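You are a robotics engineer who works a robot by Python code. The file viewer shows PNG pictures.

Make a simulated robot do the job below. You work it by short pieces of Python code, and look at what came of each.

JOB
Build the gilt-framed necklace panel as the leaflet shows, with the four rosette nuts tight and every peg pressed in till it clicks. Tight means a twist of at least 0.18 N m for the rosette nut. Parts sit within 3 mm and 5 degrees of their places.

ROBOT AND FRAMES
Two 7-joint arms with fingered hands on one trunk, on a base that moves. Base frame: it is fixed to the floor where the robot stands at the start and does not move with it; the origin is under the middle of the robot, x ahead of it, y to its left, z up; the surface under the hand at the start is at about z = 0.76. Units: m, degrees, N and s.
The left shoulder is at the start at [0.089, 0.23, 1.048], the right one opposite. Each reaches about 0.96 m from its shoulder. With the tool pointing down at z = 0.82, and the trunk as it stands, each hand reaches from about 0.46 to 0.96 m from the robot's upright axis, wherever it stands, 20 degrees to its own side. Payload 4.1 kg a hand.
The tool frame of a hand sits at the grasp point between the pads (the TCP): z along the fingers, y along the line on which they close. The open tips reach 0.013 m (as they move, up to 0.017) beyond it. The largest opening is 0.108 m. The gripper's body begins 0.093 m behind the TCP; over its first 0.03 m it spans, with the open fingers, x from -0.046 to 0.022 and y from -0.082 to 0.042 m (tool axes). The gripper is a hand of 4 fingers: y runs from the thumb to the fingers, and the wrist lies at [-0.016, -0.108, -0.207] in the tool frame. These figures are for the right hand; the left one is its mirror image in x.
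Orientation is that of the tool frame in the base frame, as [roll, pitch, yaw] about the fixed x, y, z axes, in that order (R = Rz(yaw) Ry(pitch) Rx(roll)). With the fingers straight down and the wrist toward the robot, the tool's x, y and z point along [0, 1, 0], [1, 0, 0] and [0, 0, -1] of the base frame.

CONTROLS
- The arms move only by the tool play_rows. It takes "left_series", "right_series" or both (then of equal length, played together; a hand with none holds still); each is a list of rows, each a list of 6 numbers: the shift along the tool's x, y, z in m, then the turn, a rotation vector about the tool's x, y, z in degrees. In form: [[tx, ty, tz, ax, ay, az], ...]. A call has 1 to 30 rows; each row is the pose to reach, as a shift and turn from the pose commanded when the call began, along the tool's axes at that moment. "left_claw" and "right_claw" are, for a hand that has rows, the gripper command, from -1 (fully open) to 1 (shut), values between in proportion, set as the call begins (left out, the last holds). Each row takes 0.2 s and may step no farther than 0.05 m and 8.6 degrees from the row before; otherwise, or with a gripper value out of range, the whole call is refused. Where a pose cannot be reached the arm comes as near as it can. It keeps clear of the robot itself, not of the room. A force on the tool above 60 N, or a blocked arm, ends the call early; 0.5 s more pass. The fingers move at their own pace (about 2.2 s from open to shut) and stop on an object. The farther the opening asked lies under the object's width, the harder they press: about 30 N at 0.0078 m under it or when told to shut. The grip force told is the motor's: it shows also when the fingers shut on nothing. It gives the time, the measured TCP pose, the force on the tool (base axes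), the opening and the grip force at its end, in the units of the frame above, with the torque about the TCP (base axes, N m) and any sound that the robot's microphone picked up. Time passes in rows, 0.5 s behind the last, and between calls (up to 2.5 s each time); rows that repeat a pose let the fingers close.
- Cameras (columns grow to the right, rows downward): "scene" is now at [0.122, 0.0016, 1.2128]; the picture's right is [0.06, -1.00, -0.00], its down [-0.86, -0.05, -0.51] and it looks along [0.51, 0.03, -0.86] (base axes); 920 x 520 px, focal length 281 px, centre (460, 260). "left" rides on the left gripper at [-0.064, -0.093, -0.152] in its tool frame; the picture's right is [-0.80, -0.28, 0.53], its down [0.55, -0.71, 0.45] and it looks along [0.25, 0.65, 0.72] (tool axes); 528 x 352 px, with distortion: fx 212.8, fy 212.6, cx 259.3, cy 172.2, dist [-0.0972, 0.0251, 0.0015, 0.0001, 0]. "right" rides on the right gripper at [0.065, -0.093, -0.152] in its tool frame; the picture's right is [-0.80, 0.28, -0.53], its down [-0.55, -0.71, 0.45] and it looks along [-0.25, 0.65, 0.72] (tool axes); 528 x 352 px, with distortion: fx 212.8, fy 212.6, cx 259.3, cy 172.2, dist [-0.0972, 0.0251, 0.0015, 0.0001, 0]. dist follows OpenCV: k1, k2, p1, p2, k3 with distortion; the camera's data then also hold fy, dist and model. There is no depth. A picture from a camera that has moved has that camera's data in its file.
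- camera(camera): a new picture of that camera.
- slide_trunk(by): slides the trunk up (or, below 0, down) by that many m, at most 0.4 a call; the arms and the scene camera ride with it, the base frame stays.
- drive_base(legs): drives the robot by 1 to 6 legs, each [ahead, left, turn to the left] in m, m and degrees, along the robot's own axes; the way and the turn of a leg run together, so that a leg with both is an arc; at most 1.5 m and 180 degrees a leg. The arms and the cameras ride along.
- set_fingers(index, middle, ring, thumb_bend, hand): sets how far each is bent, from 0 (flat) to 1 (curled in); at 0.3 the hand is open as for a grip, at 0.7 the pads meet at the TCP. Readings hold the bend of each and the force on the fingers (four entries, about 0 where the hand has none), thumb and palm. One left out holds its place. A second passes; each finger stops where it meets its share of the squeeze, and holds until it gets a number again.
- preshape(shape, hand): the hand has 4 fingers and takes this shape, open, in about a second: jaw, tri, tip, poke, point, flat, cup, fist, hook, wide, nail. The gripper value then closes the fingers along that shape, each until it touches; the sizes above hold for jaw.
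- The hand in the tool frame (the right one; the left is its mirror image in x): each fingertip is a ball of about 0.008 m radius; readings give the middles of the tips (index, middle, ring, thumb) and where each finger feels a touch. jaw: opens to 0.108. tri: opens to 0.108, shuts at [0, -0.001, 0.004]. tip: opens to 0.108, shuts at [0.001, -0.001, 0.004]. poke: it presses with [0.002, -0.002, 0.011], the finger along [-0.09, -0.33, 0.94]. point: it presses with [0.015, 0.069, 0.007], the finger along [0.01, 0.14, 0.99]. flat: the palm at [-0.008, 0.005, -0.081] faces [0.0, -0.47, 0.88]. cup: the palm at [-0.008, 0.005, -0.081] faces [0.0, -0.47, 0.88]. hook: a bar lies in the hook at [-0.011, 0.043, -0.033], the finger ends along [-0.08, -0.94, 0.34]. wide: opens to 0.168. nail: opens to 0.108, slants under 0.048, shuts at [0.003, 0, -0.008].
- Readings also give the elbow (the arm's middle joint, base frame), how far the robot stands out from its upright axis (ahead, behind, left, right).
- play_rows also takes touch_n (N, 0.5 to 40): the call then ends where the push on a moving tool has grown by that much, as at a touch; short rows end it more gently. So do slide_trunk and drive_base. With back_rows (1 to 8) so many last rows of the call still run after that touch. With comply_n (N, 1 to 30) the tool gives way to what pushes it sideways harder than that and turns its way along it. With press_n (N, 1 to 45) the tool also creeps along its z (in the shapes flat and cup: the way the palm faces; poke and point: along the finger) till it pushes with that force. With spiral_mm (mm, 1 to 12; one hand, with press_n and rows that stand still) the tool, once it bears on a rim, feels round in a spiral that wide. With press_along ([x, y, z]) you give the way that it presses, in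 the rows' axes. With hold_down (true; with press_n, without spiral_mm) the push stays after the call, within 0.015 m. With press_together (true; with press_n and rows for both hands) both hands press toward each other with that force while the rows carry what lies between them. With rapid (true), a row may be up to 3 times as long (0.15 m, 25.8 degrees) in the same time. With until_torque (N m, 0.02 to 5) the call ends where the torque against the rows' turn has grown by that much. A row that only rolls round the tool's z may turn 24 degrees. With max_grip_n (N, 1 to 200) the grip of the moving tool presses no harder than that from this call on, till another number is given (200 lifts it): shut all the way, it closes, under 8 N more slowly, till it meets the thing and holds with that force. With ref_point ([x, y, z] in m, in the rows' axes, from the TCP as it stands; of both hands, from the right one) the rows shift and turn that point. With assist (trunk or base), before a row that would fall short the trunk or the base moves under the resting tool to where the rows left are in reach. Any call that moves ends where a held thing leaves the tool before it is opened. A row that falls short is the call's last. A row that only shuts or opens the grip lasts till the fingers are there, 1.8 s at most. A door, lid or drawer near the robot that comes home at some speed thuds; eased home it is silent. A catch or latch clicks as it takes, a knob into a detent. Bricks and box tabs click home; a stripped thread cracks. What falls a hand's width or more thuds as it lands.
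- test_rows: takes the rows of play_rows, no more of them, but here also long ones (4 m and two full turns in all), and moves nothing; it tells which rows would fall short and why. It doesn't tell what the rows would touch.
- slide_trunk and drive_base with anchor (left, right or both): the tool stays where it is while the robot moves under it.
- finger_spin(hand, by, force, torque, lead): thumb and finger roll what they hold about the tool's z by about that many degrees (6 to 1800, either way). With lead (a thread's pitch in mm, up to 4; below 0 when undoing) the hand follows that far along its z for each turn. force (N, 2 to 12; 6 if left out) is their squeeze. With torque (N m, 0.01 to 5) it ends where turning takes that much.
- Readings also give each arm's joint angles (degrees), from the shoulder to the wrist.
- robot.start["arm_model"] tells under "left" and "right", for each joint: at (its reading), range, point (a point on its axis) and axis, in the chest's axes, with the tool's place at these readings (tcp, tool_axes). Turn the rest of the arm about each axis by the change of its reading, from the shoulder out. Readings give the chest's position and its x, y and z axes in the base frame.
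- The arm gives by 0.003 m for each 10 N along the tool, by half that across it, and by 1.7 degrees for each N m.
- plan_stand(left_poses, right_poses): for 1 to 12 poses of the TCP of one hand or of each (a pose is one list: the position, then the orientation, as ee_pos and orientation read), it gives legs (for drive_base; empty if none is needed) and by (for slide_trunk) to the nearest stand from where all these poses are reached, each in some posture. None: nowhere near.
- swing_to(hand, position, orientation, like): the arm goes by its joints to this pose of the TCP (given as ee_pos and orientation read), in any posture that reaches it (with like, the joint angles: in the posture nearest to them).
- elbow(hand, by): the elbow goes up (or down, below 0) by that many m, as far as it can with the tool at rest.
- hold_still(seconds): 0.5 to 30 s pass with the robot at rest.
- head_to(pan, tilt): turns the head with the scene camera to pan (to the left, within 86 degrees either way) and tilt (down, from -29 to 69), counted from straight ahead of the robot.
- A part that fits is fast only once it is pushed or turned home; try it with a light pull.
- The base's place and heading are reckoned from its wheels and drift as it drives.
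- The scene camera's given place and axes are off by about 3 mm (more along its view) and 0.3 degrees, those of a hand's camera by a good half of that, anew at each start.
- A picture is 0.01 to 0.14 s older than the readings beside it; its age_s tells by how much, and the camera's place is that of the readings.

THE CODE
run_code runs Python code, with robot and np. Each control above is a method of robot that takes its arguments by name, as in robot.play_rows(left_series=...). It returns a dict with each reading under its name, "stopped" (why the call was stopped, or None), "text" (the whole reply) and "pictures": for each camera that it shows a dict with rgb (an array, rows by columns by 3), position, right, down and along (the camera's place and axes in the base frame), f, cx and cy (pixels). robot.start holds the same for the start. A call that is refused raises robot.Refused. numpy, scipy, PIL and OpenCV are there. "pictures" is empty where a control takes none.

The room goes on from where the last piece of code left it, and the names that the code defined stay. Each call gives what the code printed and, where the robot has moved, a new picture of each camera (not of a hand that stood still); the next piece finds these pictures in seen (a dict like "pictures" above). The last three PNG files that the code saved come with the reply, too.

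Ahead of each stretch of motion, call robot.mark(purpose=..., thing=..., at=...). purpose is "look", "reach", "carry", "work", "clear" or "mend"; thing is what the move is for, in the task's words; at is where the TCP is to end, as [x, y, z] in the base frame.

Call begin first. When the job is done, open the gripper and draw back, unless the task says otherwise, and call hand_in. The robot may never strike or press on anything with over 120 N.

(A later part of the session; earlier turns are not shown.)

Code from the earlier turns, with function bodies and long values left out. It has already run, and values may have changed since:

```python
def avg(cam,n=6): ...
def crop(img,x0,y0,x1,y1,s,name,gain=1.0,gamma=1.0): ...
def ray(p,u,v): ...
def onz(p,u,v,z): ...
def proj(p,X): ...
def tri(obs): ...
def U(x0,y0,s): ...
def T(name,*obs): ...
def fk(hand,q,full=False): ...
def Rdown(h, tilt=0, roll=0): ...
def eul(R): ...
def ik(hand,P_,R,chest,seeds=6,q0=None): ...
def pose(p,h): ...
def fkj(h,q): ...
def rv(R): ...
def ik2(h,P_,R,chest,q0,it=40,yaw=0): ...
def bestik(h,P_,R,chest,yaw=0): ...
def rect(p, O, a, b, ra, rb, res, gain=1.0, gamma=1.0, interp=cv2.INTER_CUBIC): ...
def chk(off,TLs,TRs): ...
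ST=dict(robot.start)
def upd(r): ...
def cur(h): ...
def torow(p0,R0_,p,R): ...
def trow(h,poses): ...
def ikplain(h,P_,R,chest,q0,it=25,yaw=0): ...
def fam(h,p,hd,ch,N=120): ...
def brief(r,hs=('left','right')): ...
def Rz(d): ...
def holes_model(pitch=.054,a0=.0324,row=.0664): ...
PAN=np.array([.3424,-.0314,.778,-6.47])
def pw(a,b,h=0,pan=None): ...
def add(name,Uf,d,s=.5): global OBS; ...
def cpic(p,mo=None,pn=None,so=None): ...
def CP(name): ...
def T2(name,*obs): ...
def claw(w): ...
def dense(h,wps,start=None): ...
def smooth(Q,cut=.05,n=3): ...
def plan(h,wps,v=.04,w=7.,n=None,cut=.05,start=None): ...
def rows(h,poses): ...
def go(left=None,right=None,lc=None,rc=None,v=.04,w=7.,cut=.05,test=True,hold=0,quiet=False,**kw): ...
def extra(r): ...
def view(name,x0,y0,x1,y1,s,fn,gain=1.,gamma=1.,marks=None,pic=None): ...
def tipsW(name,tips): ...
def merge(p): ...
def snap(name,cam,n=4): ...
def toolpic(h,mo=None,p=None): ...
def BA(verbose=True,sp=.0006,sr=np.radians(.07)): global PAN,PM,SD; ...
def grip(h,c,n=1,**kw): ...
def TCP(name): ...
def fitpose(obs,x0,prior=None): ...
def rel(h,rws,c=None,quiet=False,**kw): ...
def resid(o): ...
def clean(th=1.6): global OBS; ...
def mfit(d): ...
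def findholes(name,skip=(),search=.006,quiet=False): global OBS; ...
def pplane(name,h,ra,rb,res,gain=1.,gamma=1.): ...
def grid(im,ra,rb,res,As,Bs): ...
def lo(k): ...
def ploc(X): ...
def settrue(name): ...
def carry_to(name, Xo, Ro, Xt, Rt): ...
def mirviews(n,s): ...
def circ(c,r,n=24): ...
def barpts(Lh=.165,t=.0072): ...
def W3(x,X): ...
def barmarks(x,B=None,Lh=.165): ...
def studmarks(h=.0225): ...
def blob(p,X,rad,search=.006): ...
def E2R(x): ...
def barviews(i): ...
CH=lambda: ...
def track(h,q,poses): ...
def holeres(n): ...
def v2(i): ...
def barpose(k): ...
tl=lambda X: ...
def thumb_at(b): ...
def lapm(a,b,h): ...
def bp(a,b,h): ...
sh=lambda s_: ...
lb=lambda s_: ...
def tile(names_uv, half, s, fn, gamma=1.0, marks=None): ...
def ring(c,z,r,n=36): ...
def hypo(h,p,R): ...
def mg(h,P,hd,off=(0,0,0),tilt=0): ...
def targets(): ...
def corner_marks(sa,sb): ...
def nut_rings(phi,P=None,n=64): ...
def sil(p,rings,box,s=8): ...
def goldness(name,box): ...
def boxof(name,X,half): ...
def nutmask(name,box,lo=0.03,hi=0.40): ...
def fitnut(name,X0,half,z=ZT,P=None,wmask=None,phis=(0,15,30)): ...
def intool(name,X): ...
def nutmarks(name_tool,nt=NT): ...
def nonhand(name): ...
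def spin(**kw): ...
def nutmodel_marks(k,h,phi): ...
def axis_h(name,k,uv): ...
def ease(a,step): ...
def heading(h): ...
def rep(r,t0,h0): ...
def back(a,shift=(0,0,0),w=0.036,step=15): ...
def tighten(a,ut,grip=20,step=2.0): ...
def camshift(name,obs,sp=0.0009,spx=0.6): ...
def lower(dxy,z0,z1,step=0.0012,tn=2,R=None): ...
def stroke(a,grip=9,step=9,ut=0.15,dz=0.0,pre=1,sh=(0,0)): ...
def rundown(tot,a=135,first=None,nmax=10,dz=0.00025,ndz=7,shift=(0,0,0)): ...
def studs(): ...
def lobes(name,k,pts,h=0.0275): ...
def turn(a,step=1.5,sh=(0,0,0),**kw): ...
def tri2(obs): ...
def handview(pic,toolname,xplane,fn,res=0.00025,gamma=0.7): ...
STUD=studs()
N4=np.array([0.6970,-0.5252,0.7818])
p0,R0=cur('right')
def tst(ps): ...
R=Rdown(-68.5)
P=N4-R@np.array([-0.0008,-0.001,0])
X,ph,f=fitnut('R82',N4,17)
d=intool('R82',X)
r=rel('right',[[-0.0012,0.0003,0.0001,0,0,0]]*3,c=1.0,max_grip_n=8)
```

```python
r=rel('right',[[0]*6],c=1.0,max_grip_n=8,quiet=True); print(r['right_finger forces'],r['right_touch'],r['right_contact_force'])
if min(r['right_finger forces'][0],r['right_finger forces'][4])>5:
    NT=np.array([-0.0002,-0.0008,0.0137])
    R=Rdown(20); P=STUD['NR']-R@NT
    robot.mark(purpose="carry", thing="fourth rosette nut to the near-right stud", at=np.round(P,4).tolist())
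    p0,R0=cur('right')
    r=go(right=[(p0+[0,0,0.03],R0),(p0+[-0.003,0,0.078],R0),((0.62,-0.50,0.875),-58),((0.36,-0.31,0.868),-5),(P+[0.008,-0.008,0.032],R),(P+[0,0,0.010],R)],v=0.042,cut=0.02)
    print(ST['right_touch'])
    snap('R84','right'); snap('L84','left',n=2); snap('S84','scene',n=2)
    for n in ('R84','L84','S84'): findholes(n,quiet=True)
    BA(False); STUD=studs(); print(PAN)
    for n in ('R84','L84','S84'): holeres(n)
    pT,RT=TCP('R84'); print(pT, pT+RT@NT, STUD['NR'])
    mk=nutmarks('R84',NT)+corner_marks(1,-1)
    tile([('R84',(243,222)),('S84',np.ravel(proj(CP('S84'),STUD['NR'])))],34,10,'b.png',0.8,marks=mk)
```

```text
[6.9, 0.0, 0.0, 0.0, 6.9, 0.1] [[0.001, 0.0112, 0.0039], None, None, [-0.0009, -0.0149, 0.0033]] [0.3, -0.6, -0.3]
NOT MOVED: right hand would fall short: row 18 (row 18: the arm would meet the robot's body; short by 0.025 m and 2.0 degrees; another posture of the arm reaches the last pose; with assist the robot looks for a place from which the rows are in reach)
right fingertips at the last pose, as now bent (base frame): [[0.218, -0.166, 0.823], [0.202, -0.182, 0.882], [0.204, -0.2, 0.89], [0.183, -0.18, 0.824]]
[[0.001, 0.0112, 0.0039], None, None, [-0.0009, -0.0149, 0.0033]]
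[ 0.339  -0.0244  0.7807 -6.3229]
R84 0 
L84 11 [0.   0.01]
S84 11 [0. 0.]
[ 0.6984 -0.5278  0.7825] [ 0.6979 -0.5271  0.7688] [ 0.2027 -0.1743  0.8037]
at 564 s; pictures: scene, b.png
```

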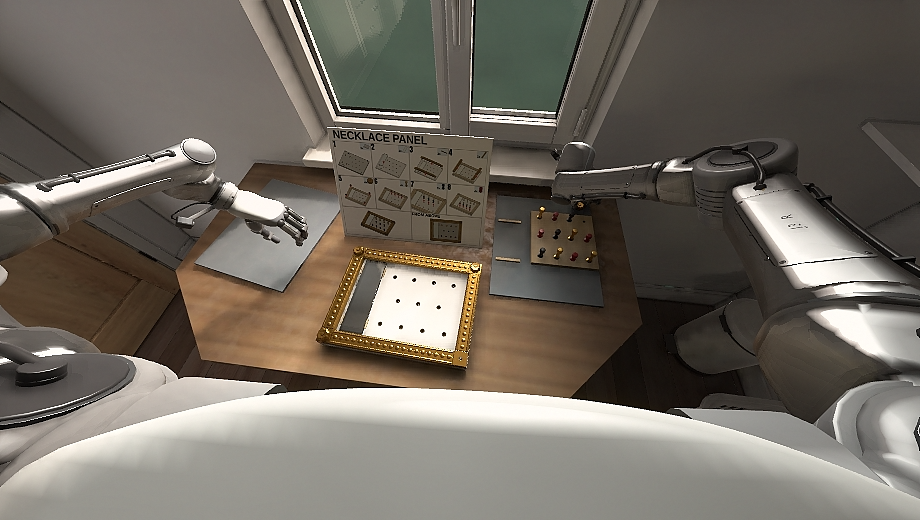

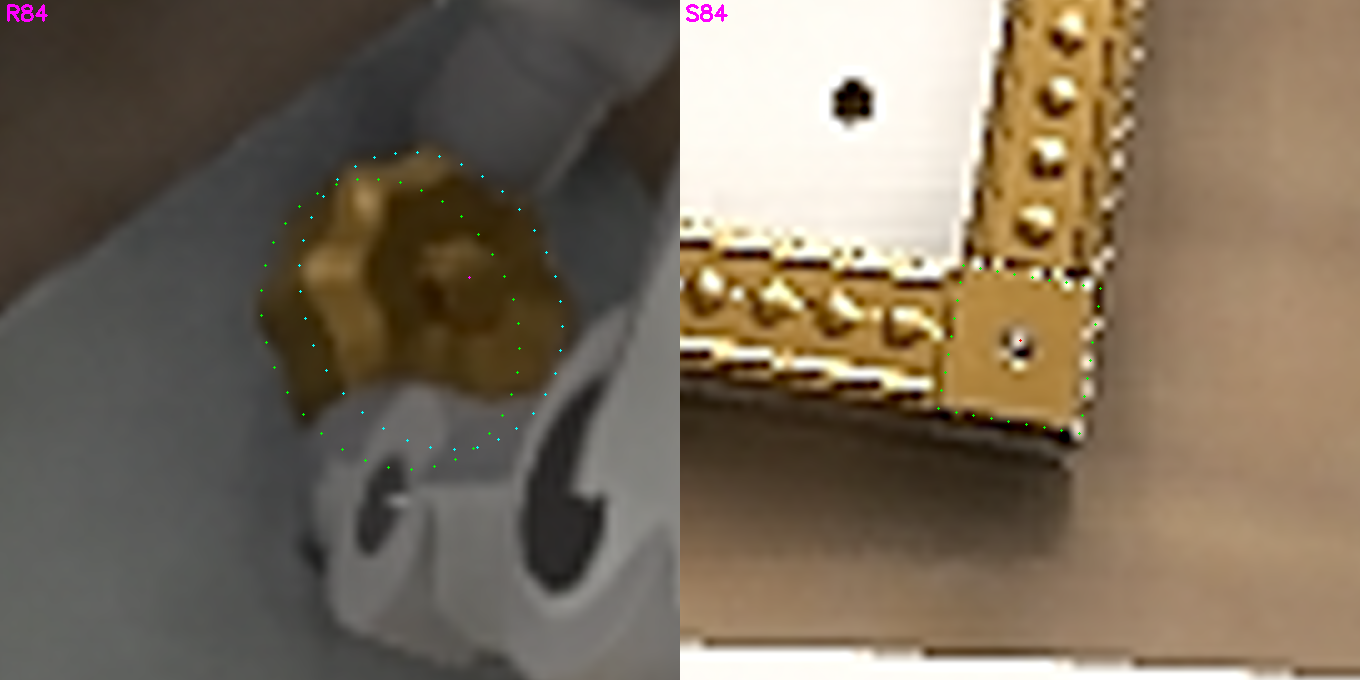

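```python
p0,R0=cur('right')
for dx in (0,-0.012,-0.025,0.025,0.05):
    S_=STUD['NR']+[dx,0,0]
    for hs,he in ((90,-45),(110,-25),(135,0)):
        ps=[(p0+[0,0,0.08],R0),(np.array([0.45,-0.38,0.87]),Rdown(0)),(S_+[0.03,-0.03,0.05],Rdown(hs-15)),(S_+[0,0,0.008],Rdown(hs))]
        hh=list(np.linspace(hs,he,13))[1:]+list(np.linspace(he,hs,13))[1:]
        print(dx,hs,he,tst(ps+[(S_+[0,0,0.009],Rdown(h)) for h in hh])[:150].strip())
```

```text
0 90 -45 every row is in reach
0 110 -25 every row is in reach
0 135 0 right hand would fall short: row 3, 4, 5, 6, 7, 26 (row 3: joint 6, 7 at its end (1 is at the shoulder); short by 0.209 m and 179.0 degrees; another p
-0.012 90 -45 every row is in reach
-0.012 110 -25 every row is in reach
-0.012 135 0 right hand would fall short: row 3, 4, 5, 6, 7, 26 (row 3: joint 6, 7 at its end (1 is at the shoulder); short by 0.217 m and 179.0 degrees; another p
-0.025 90 -45 right hand would fall short: row 16 (row 16: the arm would meet the robot's body; short by 0.0 m and 4.0 degrees; another posture of the arm reaches t
-0.025 110 -25 every row is in reach
-0.025 135 0 right hand would fall short: row 3, 4, 5, 6, 7, 26 (row 3: joint 6, 7 at its end (1 is at the shoulder); short by 0.226 m and 180.0 degrees; another p
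0.025 90 -45 every row is in reach
0.025 110 -25 every row is in reach
0.025 135 0 right hand would fall short: row 3, 4, 5, 6, 7, 26 (row 3: joint 6, 7 at its end (1 is at the shoulder); short by 0.195 m and 177.0 degrees; another p
0.05 90 -45 every row is in reach
0.05 110 -25 every row is in reach
0.05 135 0 right hand would fall short: row 3, 4, 5, 6, 7, 26 (row 3: joint 6, 7 at its end (1 is at the shoulder); short by 0.18 m and 176.0 degrees; another po
at 564 s; pictures: scene
```

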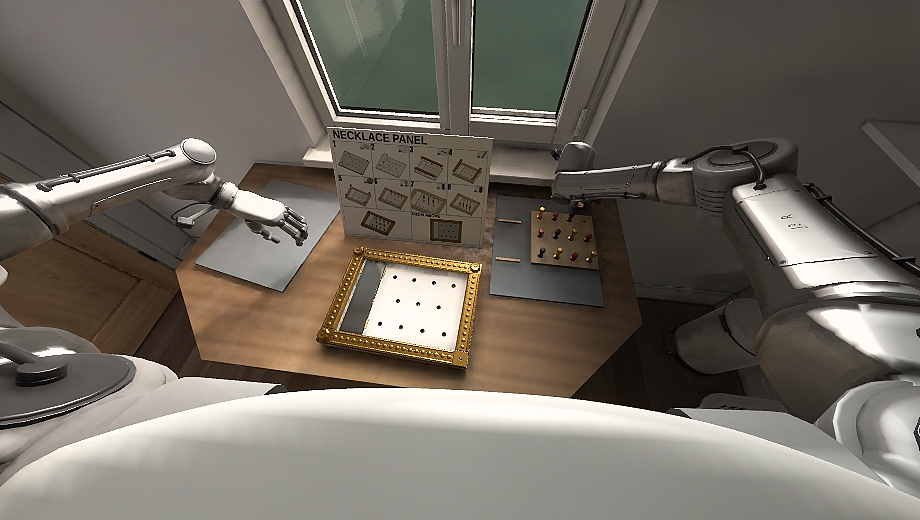

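```python
NT=np.array([-0.0002,-0.0010,0.0137])
R=Rdown(105); P=STUD['NR']-R@NT
robot.mark(purpose="carry", thing="fourth rosette nut to the near-right stud", at=np.round(P,4).tolist())
p0,R0=cur('right')
r=go(right=[(p0+[0,0,0.03],R0),(p0+[-0.003,0,0.078],R0),((0.63,-0.50,0.878),-45),((0.48,-0.40,0.875),10),((0.33,-0.28,0.865),65),(P+[0.008,-0.008,0.032],R),(P+[0,0,0.010],R)],v=0.042,w=8.3,cut=0.02)
if r is not None:
    print(ST['right_touch'])
    snap('R85','right'); snap('L85','left',n=2); snap('S85','scene',n=2)
    for n in ('R85','L85','S85'): findholes(n,quiet=True)
    BA(False); STUD=studs(); print(PAN)
    for n in ('R85','L85','S85'): holeres(n)
    pT,RT=TCP('R85'); print(pT, pT+RT@NT, STUD['NR'])
    mk=nutmarks('R85',NT)+corner_marks(1,-1)
    tile([('R85',(243,222)),('S85',np.ravel(proj(CP('S85'),STUD['NR'])))],34,10,'b.png',0.8,marks=mk)
```

```text
t=569.2 stopped=None
 right: p=[0.2024, -0.1715, 0.828] o=[180.0, 0.3, -165.0] F=[-0.3, -0.5, -0.8] T=[0.02, 0.03, 0.04] w=0.0228 g=8.1 q=[80.6, 29.2, -132.6, 130.7, -8.6, -28.7, 69.4]
  >> right joints allow a turn about the tool's z of: [90.0, -120.0]
[[0.0015, 0.0117, 0.0046], None, None, [-0.0012, -0.0139, 0.0027]]
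[ 0.339  -0.0243  0.7808 -6.3353]
R85 3 [-0.03  0.03]
L85 11 [0. 0.]
S85 10 [ 0. -0.]
[ 0.2024 -0.1719  0.828 ] [ 0.2029 -0.1728  0.8143] [ 0.2026 -0.1742  0.8038]
at 569 s; pictures: scene, right, b.png
```

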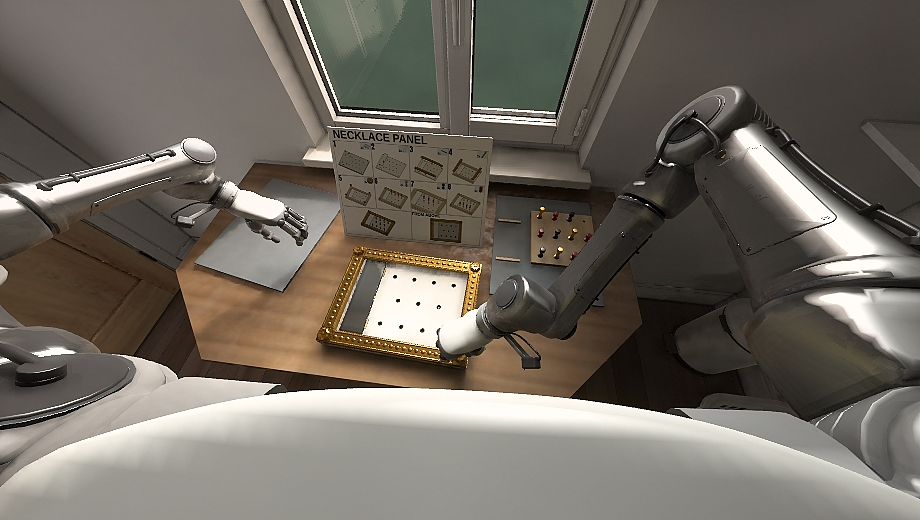

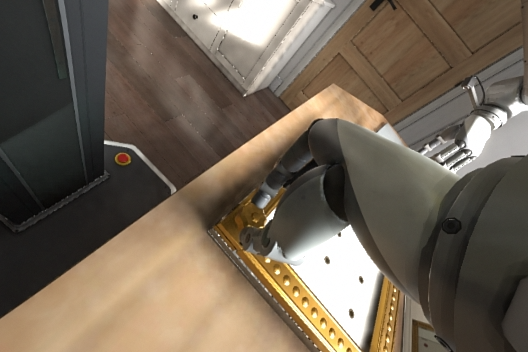

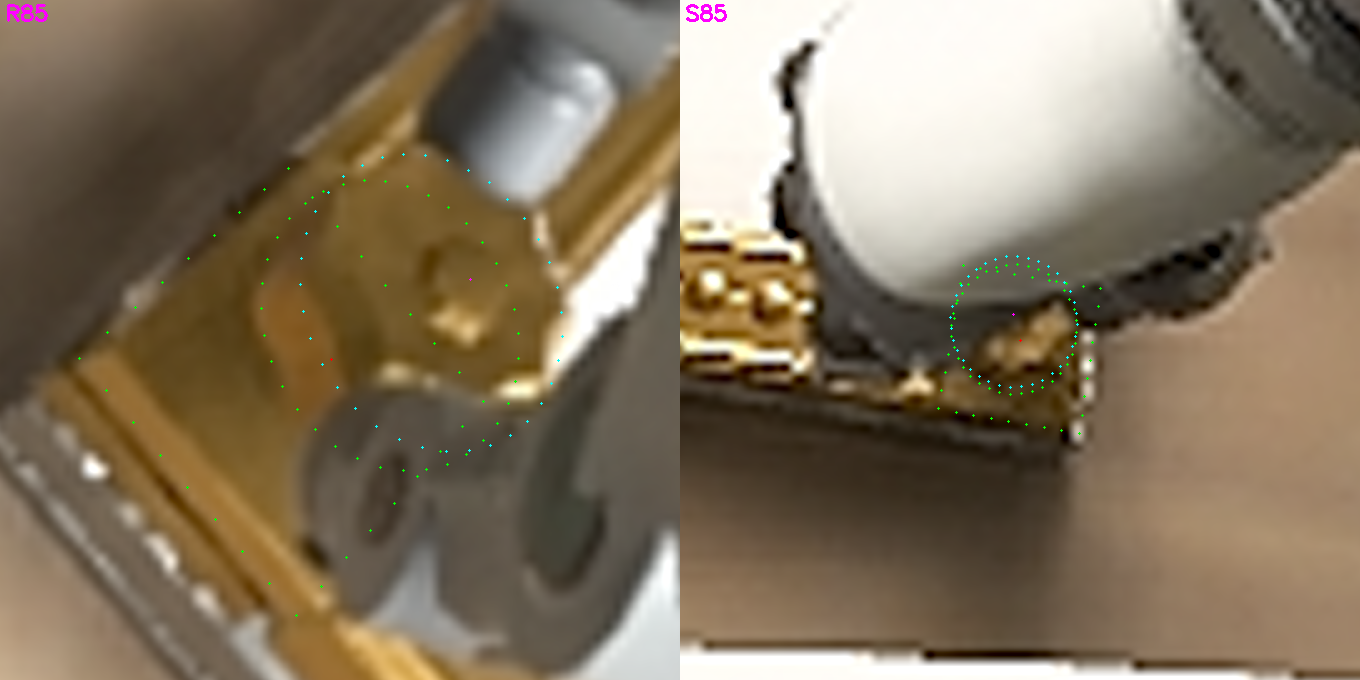

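```python
mk=[([pw(0.180,b,h) for b in np.linspace(-0.135,-0.06,26)],col) for h,col in ((0,(255,0,0)),(0.0074,(0,255,255)),(0.0148,(0,255,0)),(-0.018,(255,0,255)))]
tile([('R85',(230,242)),('R77',(172,62))],26,13,'a.png',0.8,marks=mk)
tile([('R85',(230,242)),('R77',(172,62))],26,13,'b.png',0.8)
```

```text
at 569 s; pictures: a.png, b.png
```

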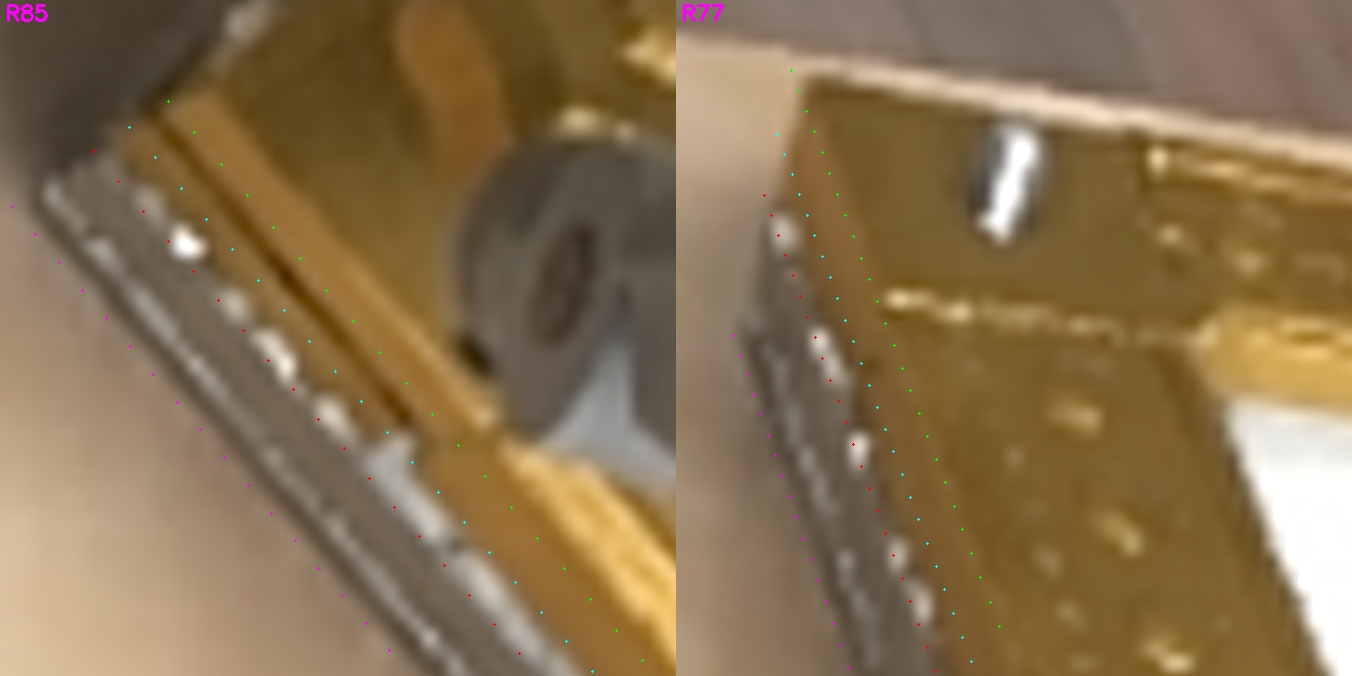

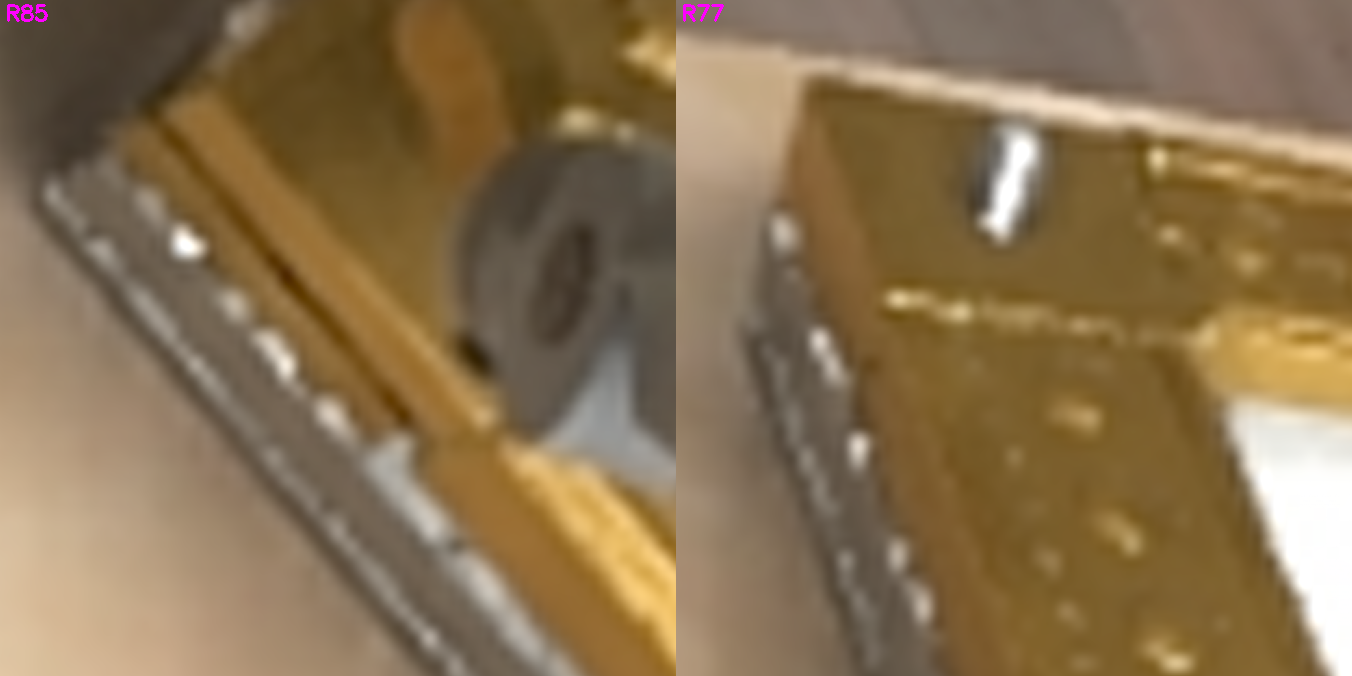

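```python
r=lower((0.0005,-0.0008),0.0075,0.0172)
snap('R86','right',n=2); findholes('R86',quiet=True); BA(False); print(TCP('R86')[0],intool('R86',STUD['NR']))
tile([('R85',(243,222)),('R86',(243,222))],34,10,'a.png',0.7)
```

```text
dt 0.0 hd 104.9->104.9 p [0.2016, -0.1727, 0.8148] o [180.0, 0.3] F [-0.8, 0.3, -1.3] T [-0.02, 0.01, 0.02] w 0.0221 [6.9, 0.1, 0.0, 0.0, 7.1, 0.0] q [79.0, 29.0, -133.0, 129.0, -9.0, -28.0, 69.0]
   touch [[-0.0002, 0.0122, 0.0039], None, None, [-0.0011, -0.0145, 0.003]] | stopped in row 9 (right hand): the force on the tool changed by as much as was asked; the commanded pose now lies on the row's line, as far along as the tool got []
   sank 0.0132
[ 0.2018 -0.1733  0.815 ] [-0.0005 -0.0011  0.0112]
at 571 s; pictures: scene, right, a.png
```

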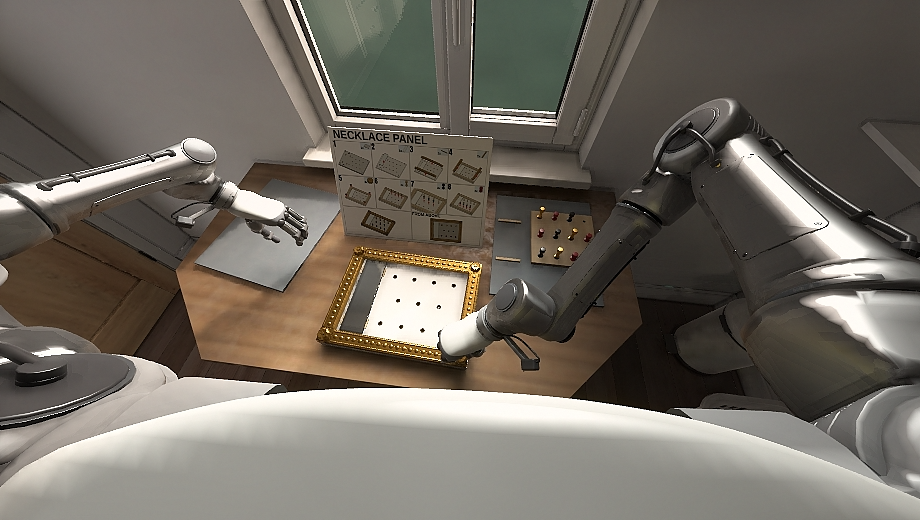

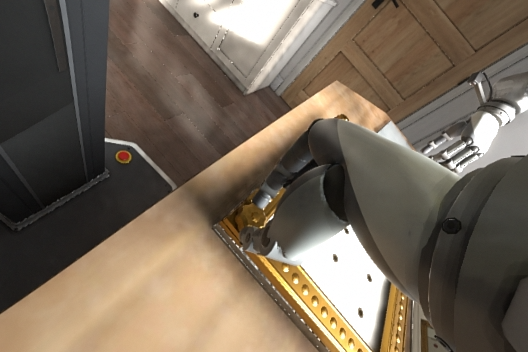

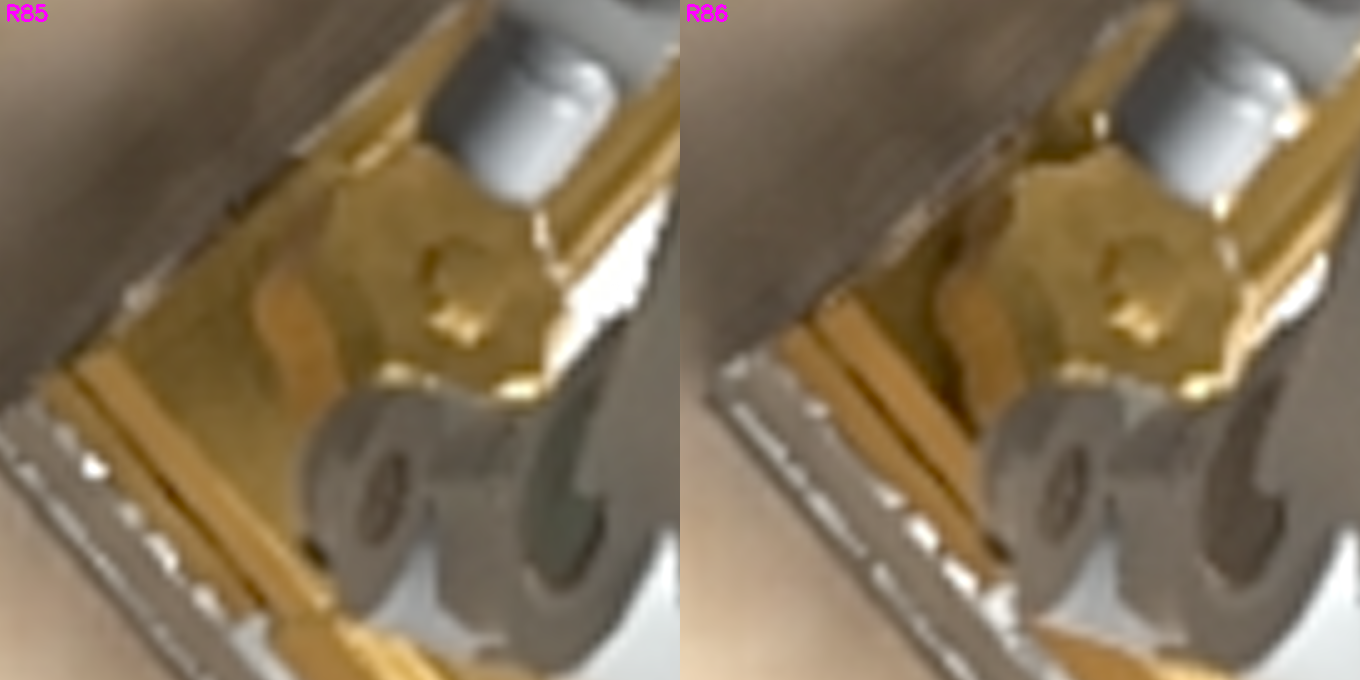

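```python
robot.mark(purpose="work", thing="screw the fourth rosette nut tight", at=[0.2026,-0.1742,0.8098])
r=stroke(135,dz=0.0010,pre=0,sh=(-0.0002,-0.0007)); tot=135
if not r['stopped'] and np.linalg.norm(r['right_contact_force'])<6:
    r=back(135,shift=(0,0,0.0010))
    snap('R87','right',n=2); findholes('R87',quiet=True); BA(False); print(TCP('R87')[0],intool('R87',STUD['NR']))
    tile([('R86',(243,222)),('R87',(243,222))],34,10,'a.png',0.7,marks=nutmodel_marks('NR',0.0195,0)[3:])
```

```text
dt 3.8 hd 104.9->-30.4 p [0.2015, -0.1742, 0.8142] o [-180.0, 0.0] F [3.0, 1.6, 2.0] T [-0.01, 0.0, 0.03] w 0.0226 [9.7, 0.1, 0.0, 0.0, 7.0, 0.0] q [-10.0, 0.0, -77.0, 116.0, -50.0, -115.0, 84.0]
   touch [[0.0002, 0.0129, 0.0032], None, None, [0.0002, -0.0128, 0.0032]] | None []
dt 4.7 hd -30.4->104.5 p [0.2018, -0.1728, 0.8111] o [-179.7, -0.1] F [-0.8, 0.4, 0.2] T [0.02, -0.03, -0.01] w 0.0346 [0.0, 0.1, 0.0, 0.1, 0.2, 0.1] q [40.0, 38.0, -92.0, 137.0, 34.0, -56.0, 4.0]
   touch None | None []
[ 0.202  -0.1727  0.8121] [-0.0002 -0.0015  0.0083]
at 580 s; pictures: scene, right, a.png
```

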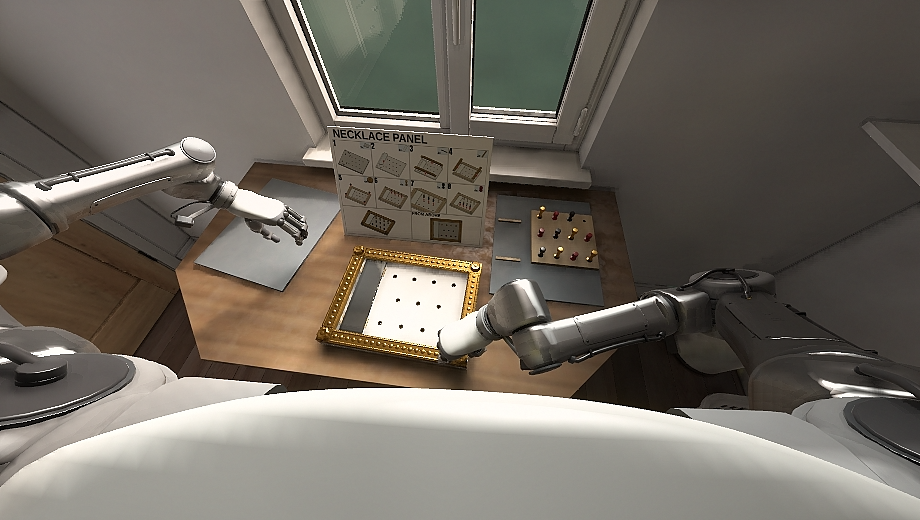

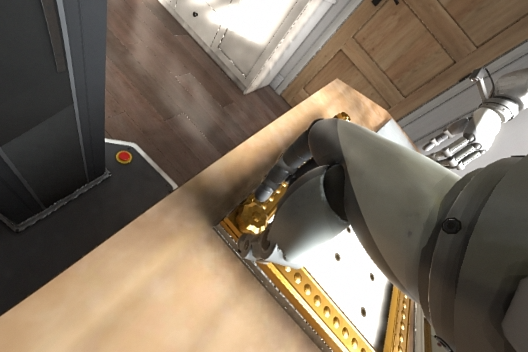

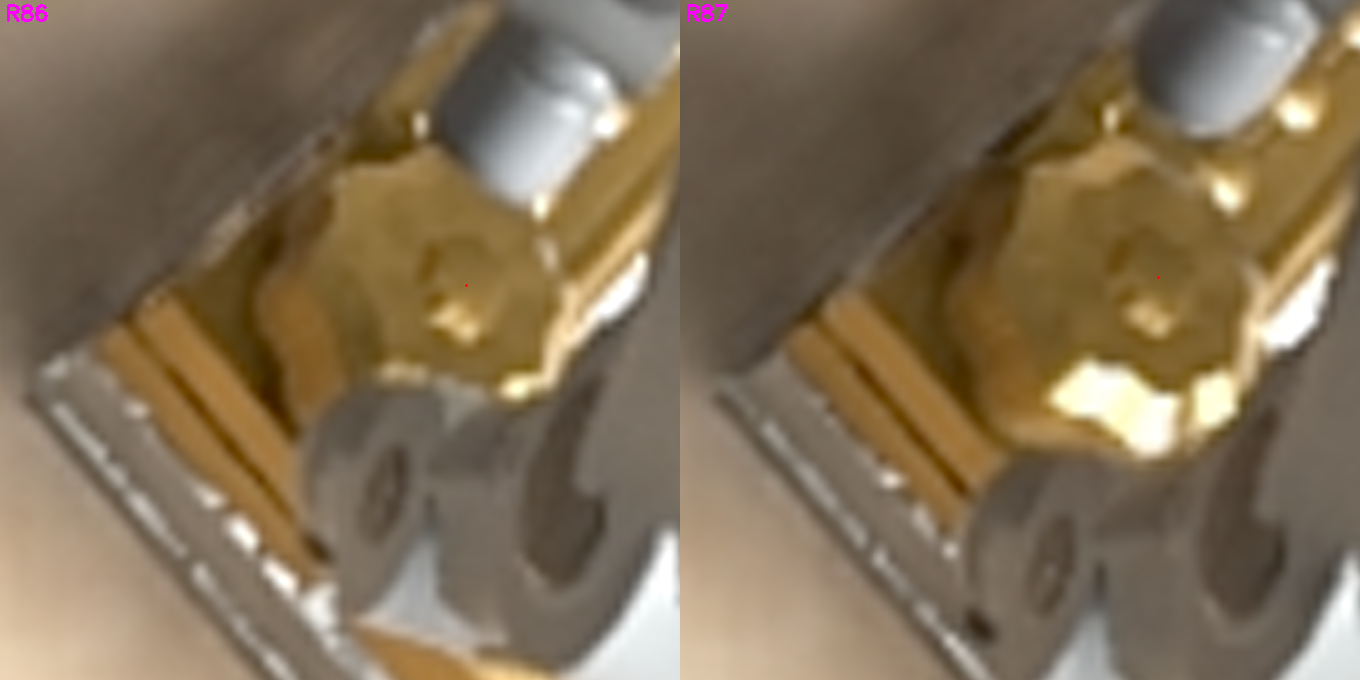

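```python
r=stroke(125,dz=0.0003,pre=2,sh=(0,-0.0003)); tot+=125
if not r['stopped'] and np.linalg.norm(r['right_contact_force'])<6:
    tot,r=rundown(tot,nmax=4,dz=0.00028,ndz=8)
snap('R88','right',n=2); snap('S88','scene',n=2); snap('L88','left',n=2)
for n in ('R88','L88','S88'): findholes(n,quiet=True)
BA(False); print(PAN,TCP('R88')[0],intool('R88',STUD['NR']))
for n in ('R88','L88','S88'): holeres(n)
tile([('R87',(243,222)),('R88',(243,222))],34,10,'a.png',0.7,marks=nutmodel_marks('NR',0.0175,0)[3:])
```

```text
dt 4.3 hd 104.5->-20.4 p [0.2033, -0.1744, 0.8104] o [-179.9, -0.1] F [3.7, -1.7, 0.8] T [-0.03, -0.04, 0.04] w 0.0193 [11.6, 0.1, 0.1, 0.0, 7.2, 0.0] q [-14.0, 2.0, -75.0, 118.0, -51.0, -105.0, 74.0]
   touch [[-0.0007, 0.0132, 0.0052], None, None, [-0.0005, -0.0137, 0.0028]] | None []
dt 4.4 hd -20.4->114.8 p [0.203, -0.174, 0.8105] o [-179.6, 0.3] F [-0.4, 0.2, 0.1] T [-0.02, 0.0, 0.01] w 0.039 [0.0, 0.1, 0.0, 0.1, 0.0, 0.1] q [44.0, 37.0, -93.0, 136.0, 44.0, -54.0, -7.0]
   touch None | None []
dt 5.3 hd 114.8->-20.0 p [0.2034, -0.1746, 0.81] o [-179.8, -0.1] F [1.0, -1.7, 0.1] T [0.01, 0.0, 0.06] w 0.0224 [8.9, 0.2, 0.0, 0.1, 7.5, 0.1] q [-14.0, 2.0, -75.0, 118.0, -51.0, -105.0, 73.0]
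   touch [[-0.0001, 0.0132, 0.0039], None, None, [-0.0002, -0.013, 0.0034]] | None []
dt 3.5 hd -20.0->114.8 p [0.2033, -0.173, 0.8103] o [180.0, -0.1] F [-0.5, 0.0, -0.3] T [-0.02, -0.02, 0.0] w 0.0366 [0.1, 0.1, 0.0, 0.0, 0.0, 0.1] q [45.0, 38.0, -93.0, 136.0, 44.0, -54.0, -7.0]
   touch None | None []
dt 4.9 hd 114.8->-20.4 p [0.2027, -0.1744, 0.8111] o [-179.9, 0.0] F [2.4, -4.1, -0.2] T [-0.03, -0.04, 0.05] w 0.0218 [9.4, 0.0, 0.0, 0.0, 6.2, 0.1] q [-14.0, 2.0, -75.0, 118.0, -51.0, -105.0, 74.0]
   touch [[0.0006, 0.0127, 0.0035], None, None, [-0.0002, -0.0128, 0.0028]] | None []
dt 4.6 hd -20.4->114.7 p [0.2012, -0.1734, 0.8114] o [179.9, 0.3] F [-0.2, -0.6, 0.1] T [0.01, 0.0, -0.03] w 0.0351 [0.0, 0.1, 0.0, 0.0, 0.0, 0.0] q [44.0, 38.0, -93.0, 136.0, 44.0, -53.0, -7.0]
   touch None | None []
dt 4.9 hd 114.7->-20.2 p [0.2038, -0.174, 0.8114] o [179.8, 0.0] F [1.0, -3.7, -0.2] T [-0.03, 0.0, 0.03] w 0.019 [9.5, 0.1, 0.1, 0.0, 7.2, 0.0] q [-14.0, 2.0, -75.0, 118.0, -52.0, -104.0, 74.0]
   touch [[0.0015, 0.013, 0.0054], None, None, [-0.0002, -0.013, 0.0029]] | None []
dt 3.7 hd -20.2->114.6 p [0.2023, -0.1733, 0.8118] o [179.8, 0.2] F [0.7, 1.5, 0.1] T [0.0, 0.01, 0.01] w 0.0352 [0.0, 0.0, 0.0, 0.0, 0.0, 0.0] q [44.0, 38.0, -93.0, 136.0, 44.0, -54.0, -7.0]
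   touch None | None []
dt 4.9 hd 114.6->-20.0 p [0.2037, -0.1744, 0.8104] o [179.9, 0.1] F [0.8, -3.0, -0.1] T [0.04, -0.01, 0.03] w 0.0236 [8.7, 0.1, 0.0, 0.1, 7.5, 0.0] q [-14.0, 2.0, -75.0, 118.0, -52.0, -104.0, 74.0]
   touch [[0.0003, 0.0128, 0.0039], None, None, [0.0002, -0.0132, 0.0032]] | None []
total 799.4986037103704
[ 0.339  -0.0244  0.7808 -6.3363] [ 0.2026 -0.174   0.811 ] [-0.0001  0.0001  0.0072]
R88 11 [-0. -0.]
L88 11 [0.   0.01]
S88 11 [0. 0.]
at 620 s; pictures: scene, right, a.png
```

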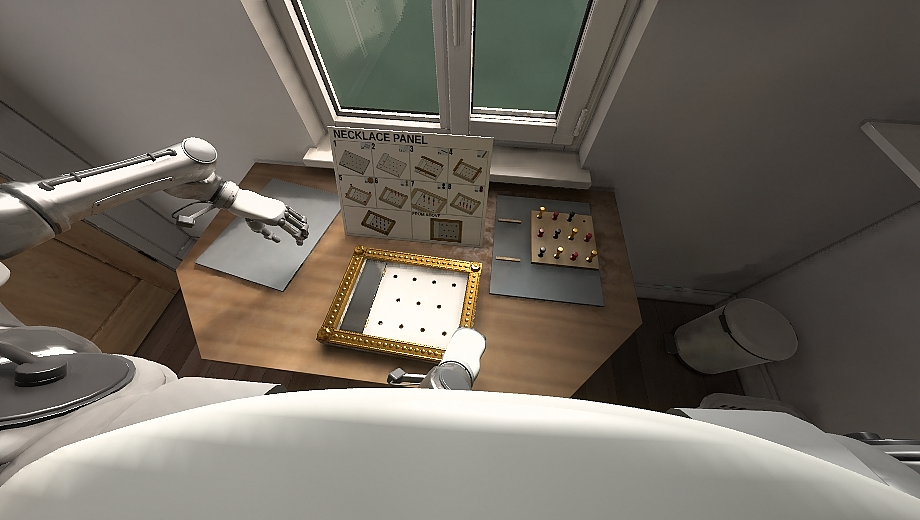

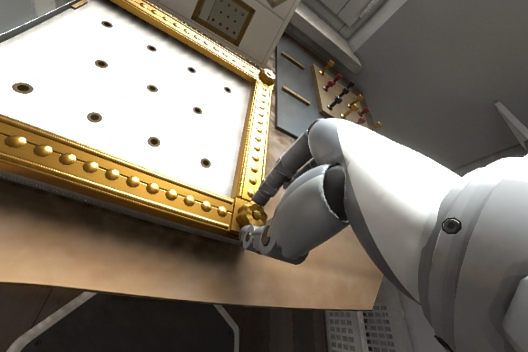

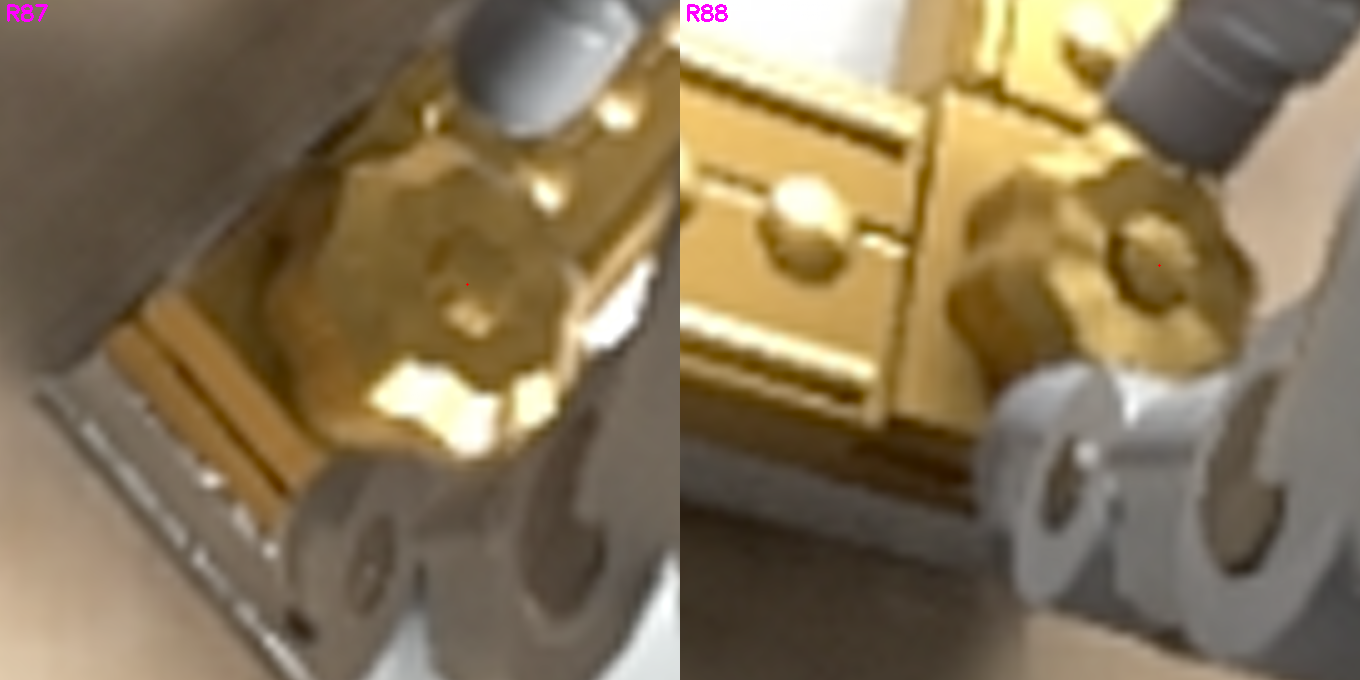

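```python
tot,r=rundown(tot,nmax=3,dz=0.00025,ndz=3,shift=(0,0.0002,0))
snap('R89','right',n=2); findholes('R89',quiet=True); BA(False); print(TCP('R89')[0],intool('R89',STUD['NR']))
tile([('R88',(243,222)),('R89',(243,222))],34,10,'a.png',0.7,marks=nutmodel_marks('NR',0.016,0)[3:])
```

```text
dt 3.7 hd -20.0->114.9 p [0.2027, -0.1738, 0.8106] o [-180.0, 0.0] F [0.2, 0.2, 0.2] T [-0.01, 0.03, 0.01] w 0.0358 [0.0, 0.0, 0.0, 0.0, 0.1, 0.1] q [44.0, 37.0, -93.0, 136.0, 44.0, -54.0, -7.0]
   touch None | None []
dt 4.5 hd 114.9->-19.9 p [0.203, -0.1756, 0.811] o [179.7, 0.0] F [1.6, -3.3, -0.6] T [0.01, -0.08, 0.06] w 0.0193 [10.0, 0.0, 0.0, 0.0, 7.0, 0.1] q [-14.0, 2.0, -75.0, 118.0, -52.0, -104.0, 74.0]
   touch [[-0.0006, 0.0136, 0.0056], None, None, [-0.001, -0.0144, 0.0028]] | None []
dt 3.5 hd -19.9->114.6 p [0.2023, -0.1734, 0.8108] o [-179.8, 0.0] F [-1.0, -0.2, 0.6] T [0.0, 0.01, -0.01] w 0.0375 [0.1, 0.0, 0.1, 0.0, 0.0, 0.1] q [44.0, 37.0, -93.0, 136.0, 44.0, -54.0, -7.0]
   touch None | None []
dt 4.9 hd 114.6->-20.2 p [0.2022, -0.1743, 0.8103] o [179.8, -0.1] F [0.3, -2.4, 0.8] T [0.04, -0.02, 0.04] w 0.0218 [8.4, 0.0, 0.1, 0.0, 8.0, 0.0] q [-14.0, 2.0, -75.0, 118.0, -52.0, -104.0, 74.0]
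   touch [[0.0005, 0.0131, 0.0043], None, None, [0.0001, -0.0128, 0.0032]] | None []
dt 3.4 hd -20.2->115.0 p [0.2036, -0.1741, 0.8101] o [180.0, 0.4] F [0.4, 0.5, 0.2] T [-0.01, -0.01, 0.01] w 0.0358 [0.1, 0.1, 0.1, 0.0, 0.1, 0.1] q [44.0, 38.0, -93.0, 136.0, 44.0, -53.0, -7.0]
   touch None | None []
dt 4.9 hd 115.0->-19.9 p [0.2029, -0.1749, 0.8097] o [180.0, 0.2] F [0.9, -3.4, -0.6] T [0.0, -0.05, 0.05] w 0.0184 [9.8, 0.0, 0.0, 0.0, 8.0, 0.1] q [-14.0, 2.0, -75.0, 118.0, -52.0, -104.0, 74.0]
   touch [[-0.0012, 0.0131, 0.0056], None, None, [-0.0004, -0.0138, 0.0036]] | None []
total 1203.9989527774615
[ 0.2031 -0.1744  0.8106] [ 0.     -0.0005  0.0068]
at 645 s; pictures: scene, right, a.png
```

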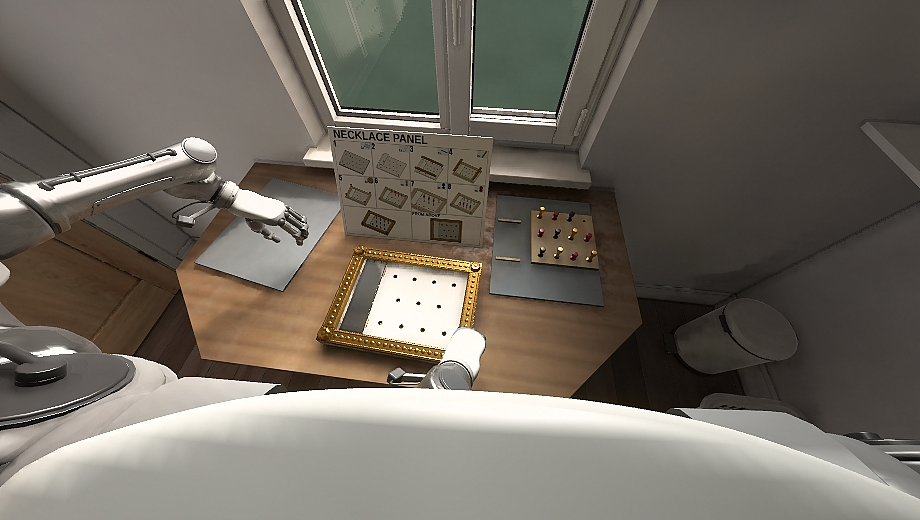

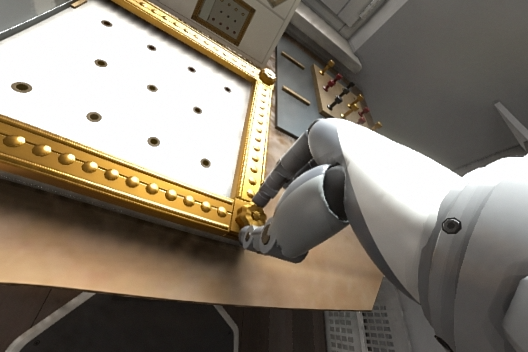

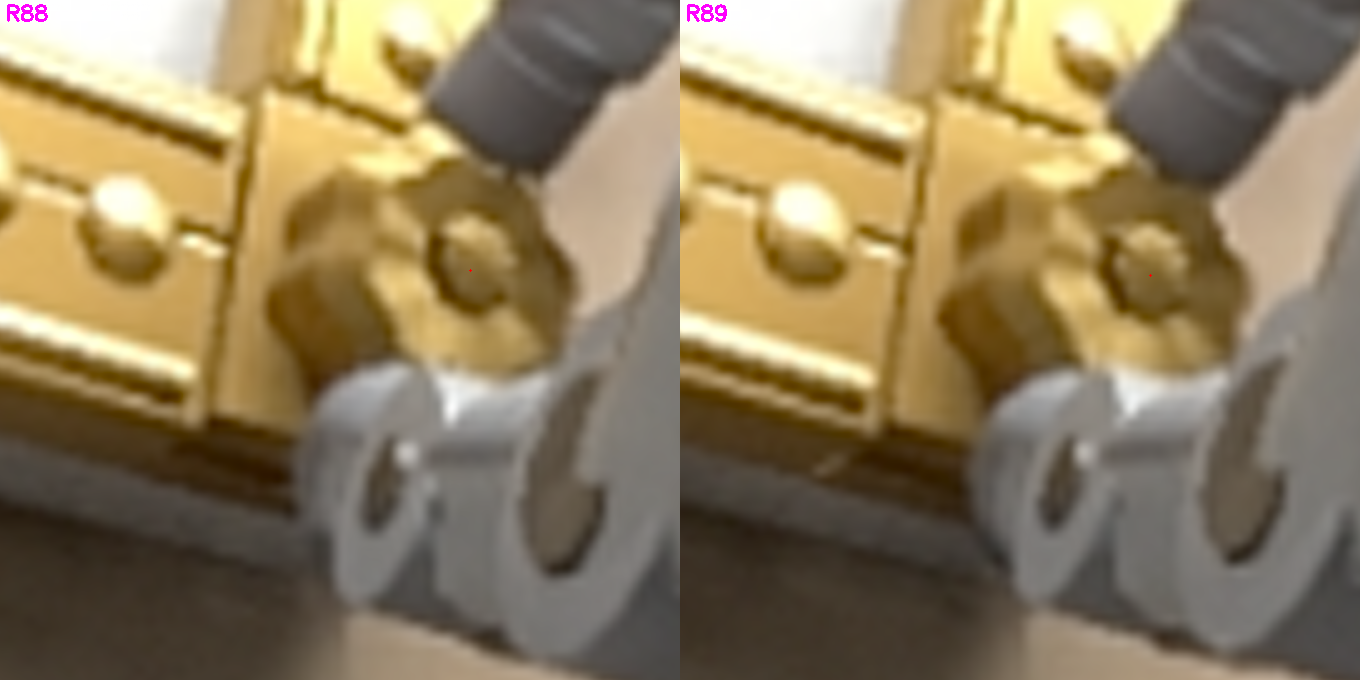

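```python
r=back(135,shift=(0,0,0.0007))
h0=heading('right'); r=stroke(135,grip=19,step=5.2,ut=0.2,pre=2); tot+=h0-heading('right'); print(tot,r['right_fingertips'][0])
snap('R90','right',n=2)
tile([('R89',(243,222)),('R90',(243,222))],34,10,'a.png',0.7)
```

```text
dt 3.6 hd -19.9->114.8 p [0.2029, -0.173, 0.8086] o [180.0, 0.5] F [0.2, 0.4, 1.8] T [0.02, 0.0, -0.01] w 0.0358 [1.5, 0.1, 0.0, 0.0, 0.0, 0.0] q [44.0, 37.0, -93.0, 136.0, 43.0, -53.0, -7.0]
   touch [[0.0032, 0.0284, 0.0133], None, None, None] | None []
dt 4.7 hd 114.8->42.6 p [0.2038, -0.1731, 0.8101] o [179.9, -0.3] F [0.0, 3.6, 0.1] T [0.06, 0.02, 0.34] w 0.0167 [23.9, 0.0, 0.0, 0.0, 20.9, 0.1] q [4.0, 25.0, -81.0, 135.0, -16.0, -82.0, 41.0]
   touch [[0.0005, 0.012, 0.0044], None, None, [0.0012, -0.0156, 0.0031]] | stopped in row 19 (right hand): the torque grew by the amount asked; the commanded pose is now the measured one []
1276.1994763743762 [0.0006, 0.0161, 0.0046]
at 654 s; pictures: scene, right, a.png
```

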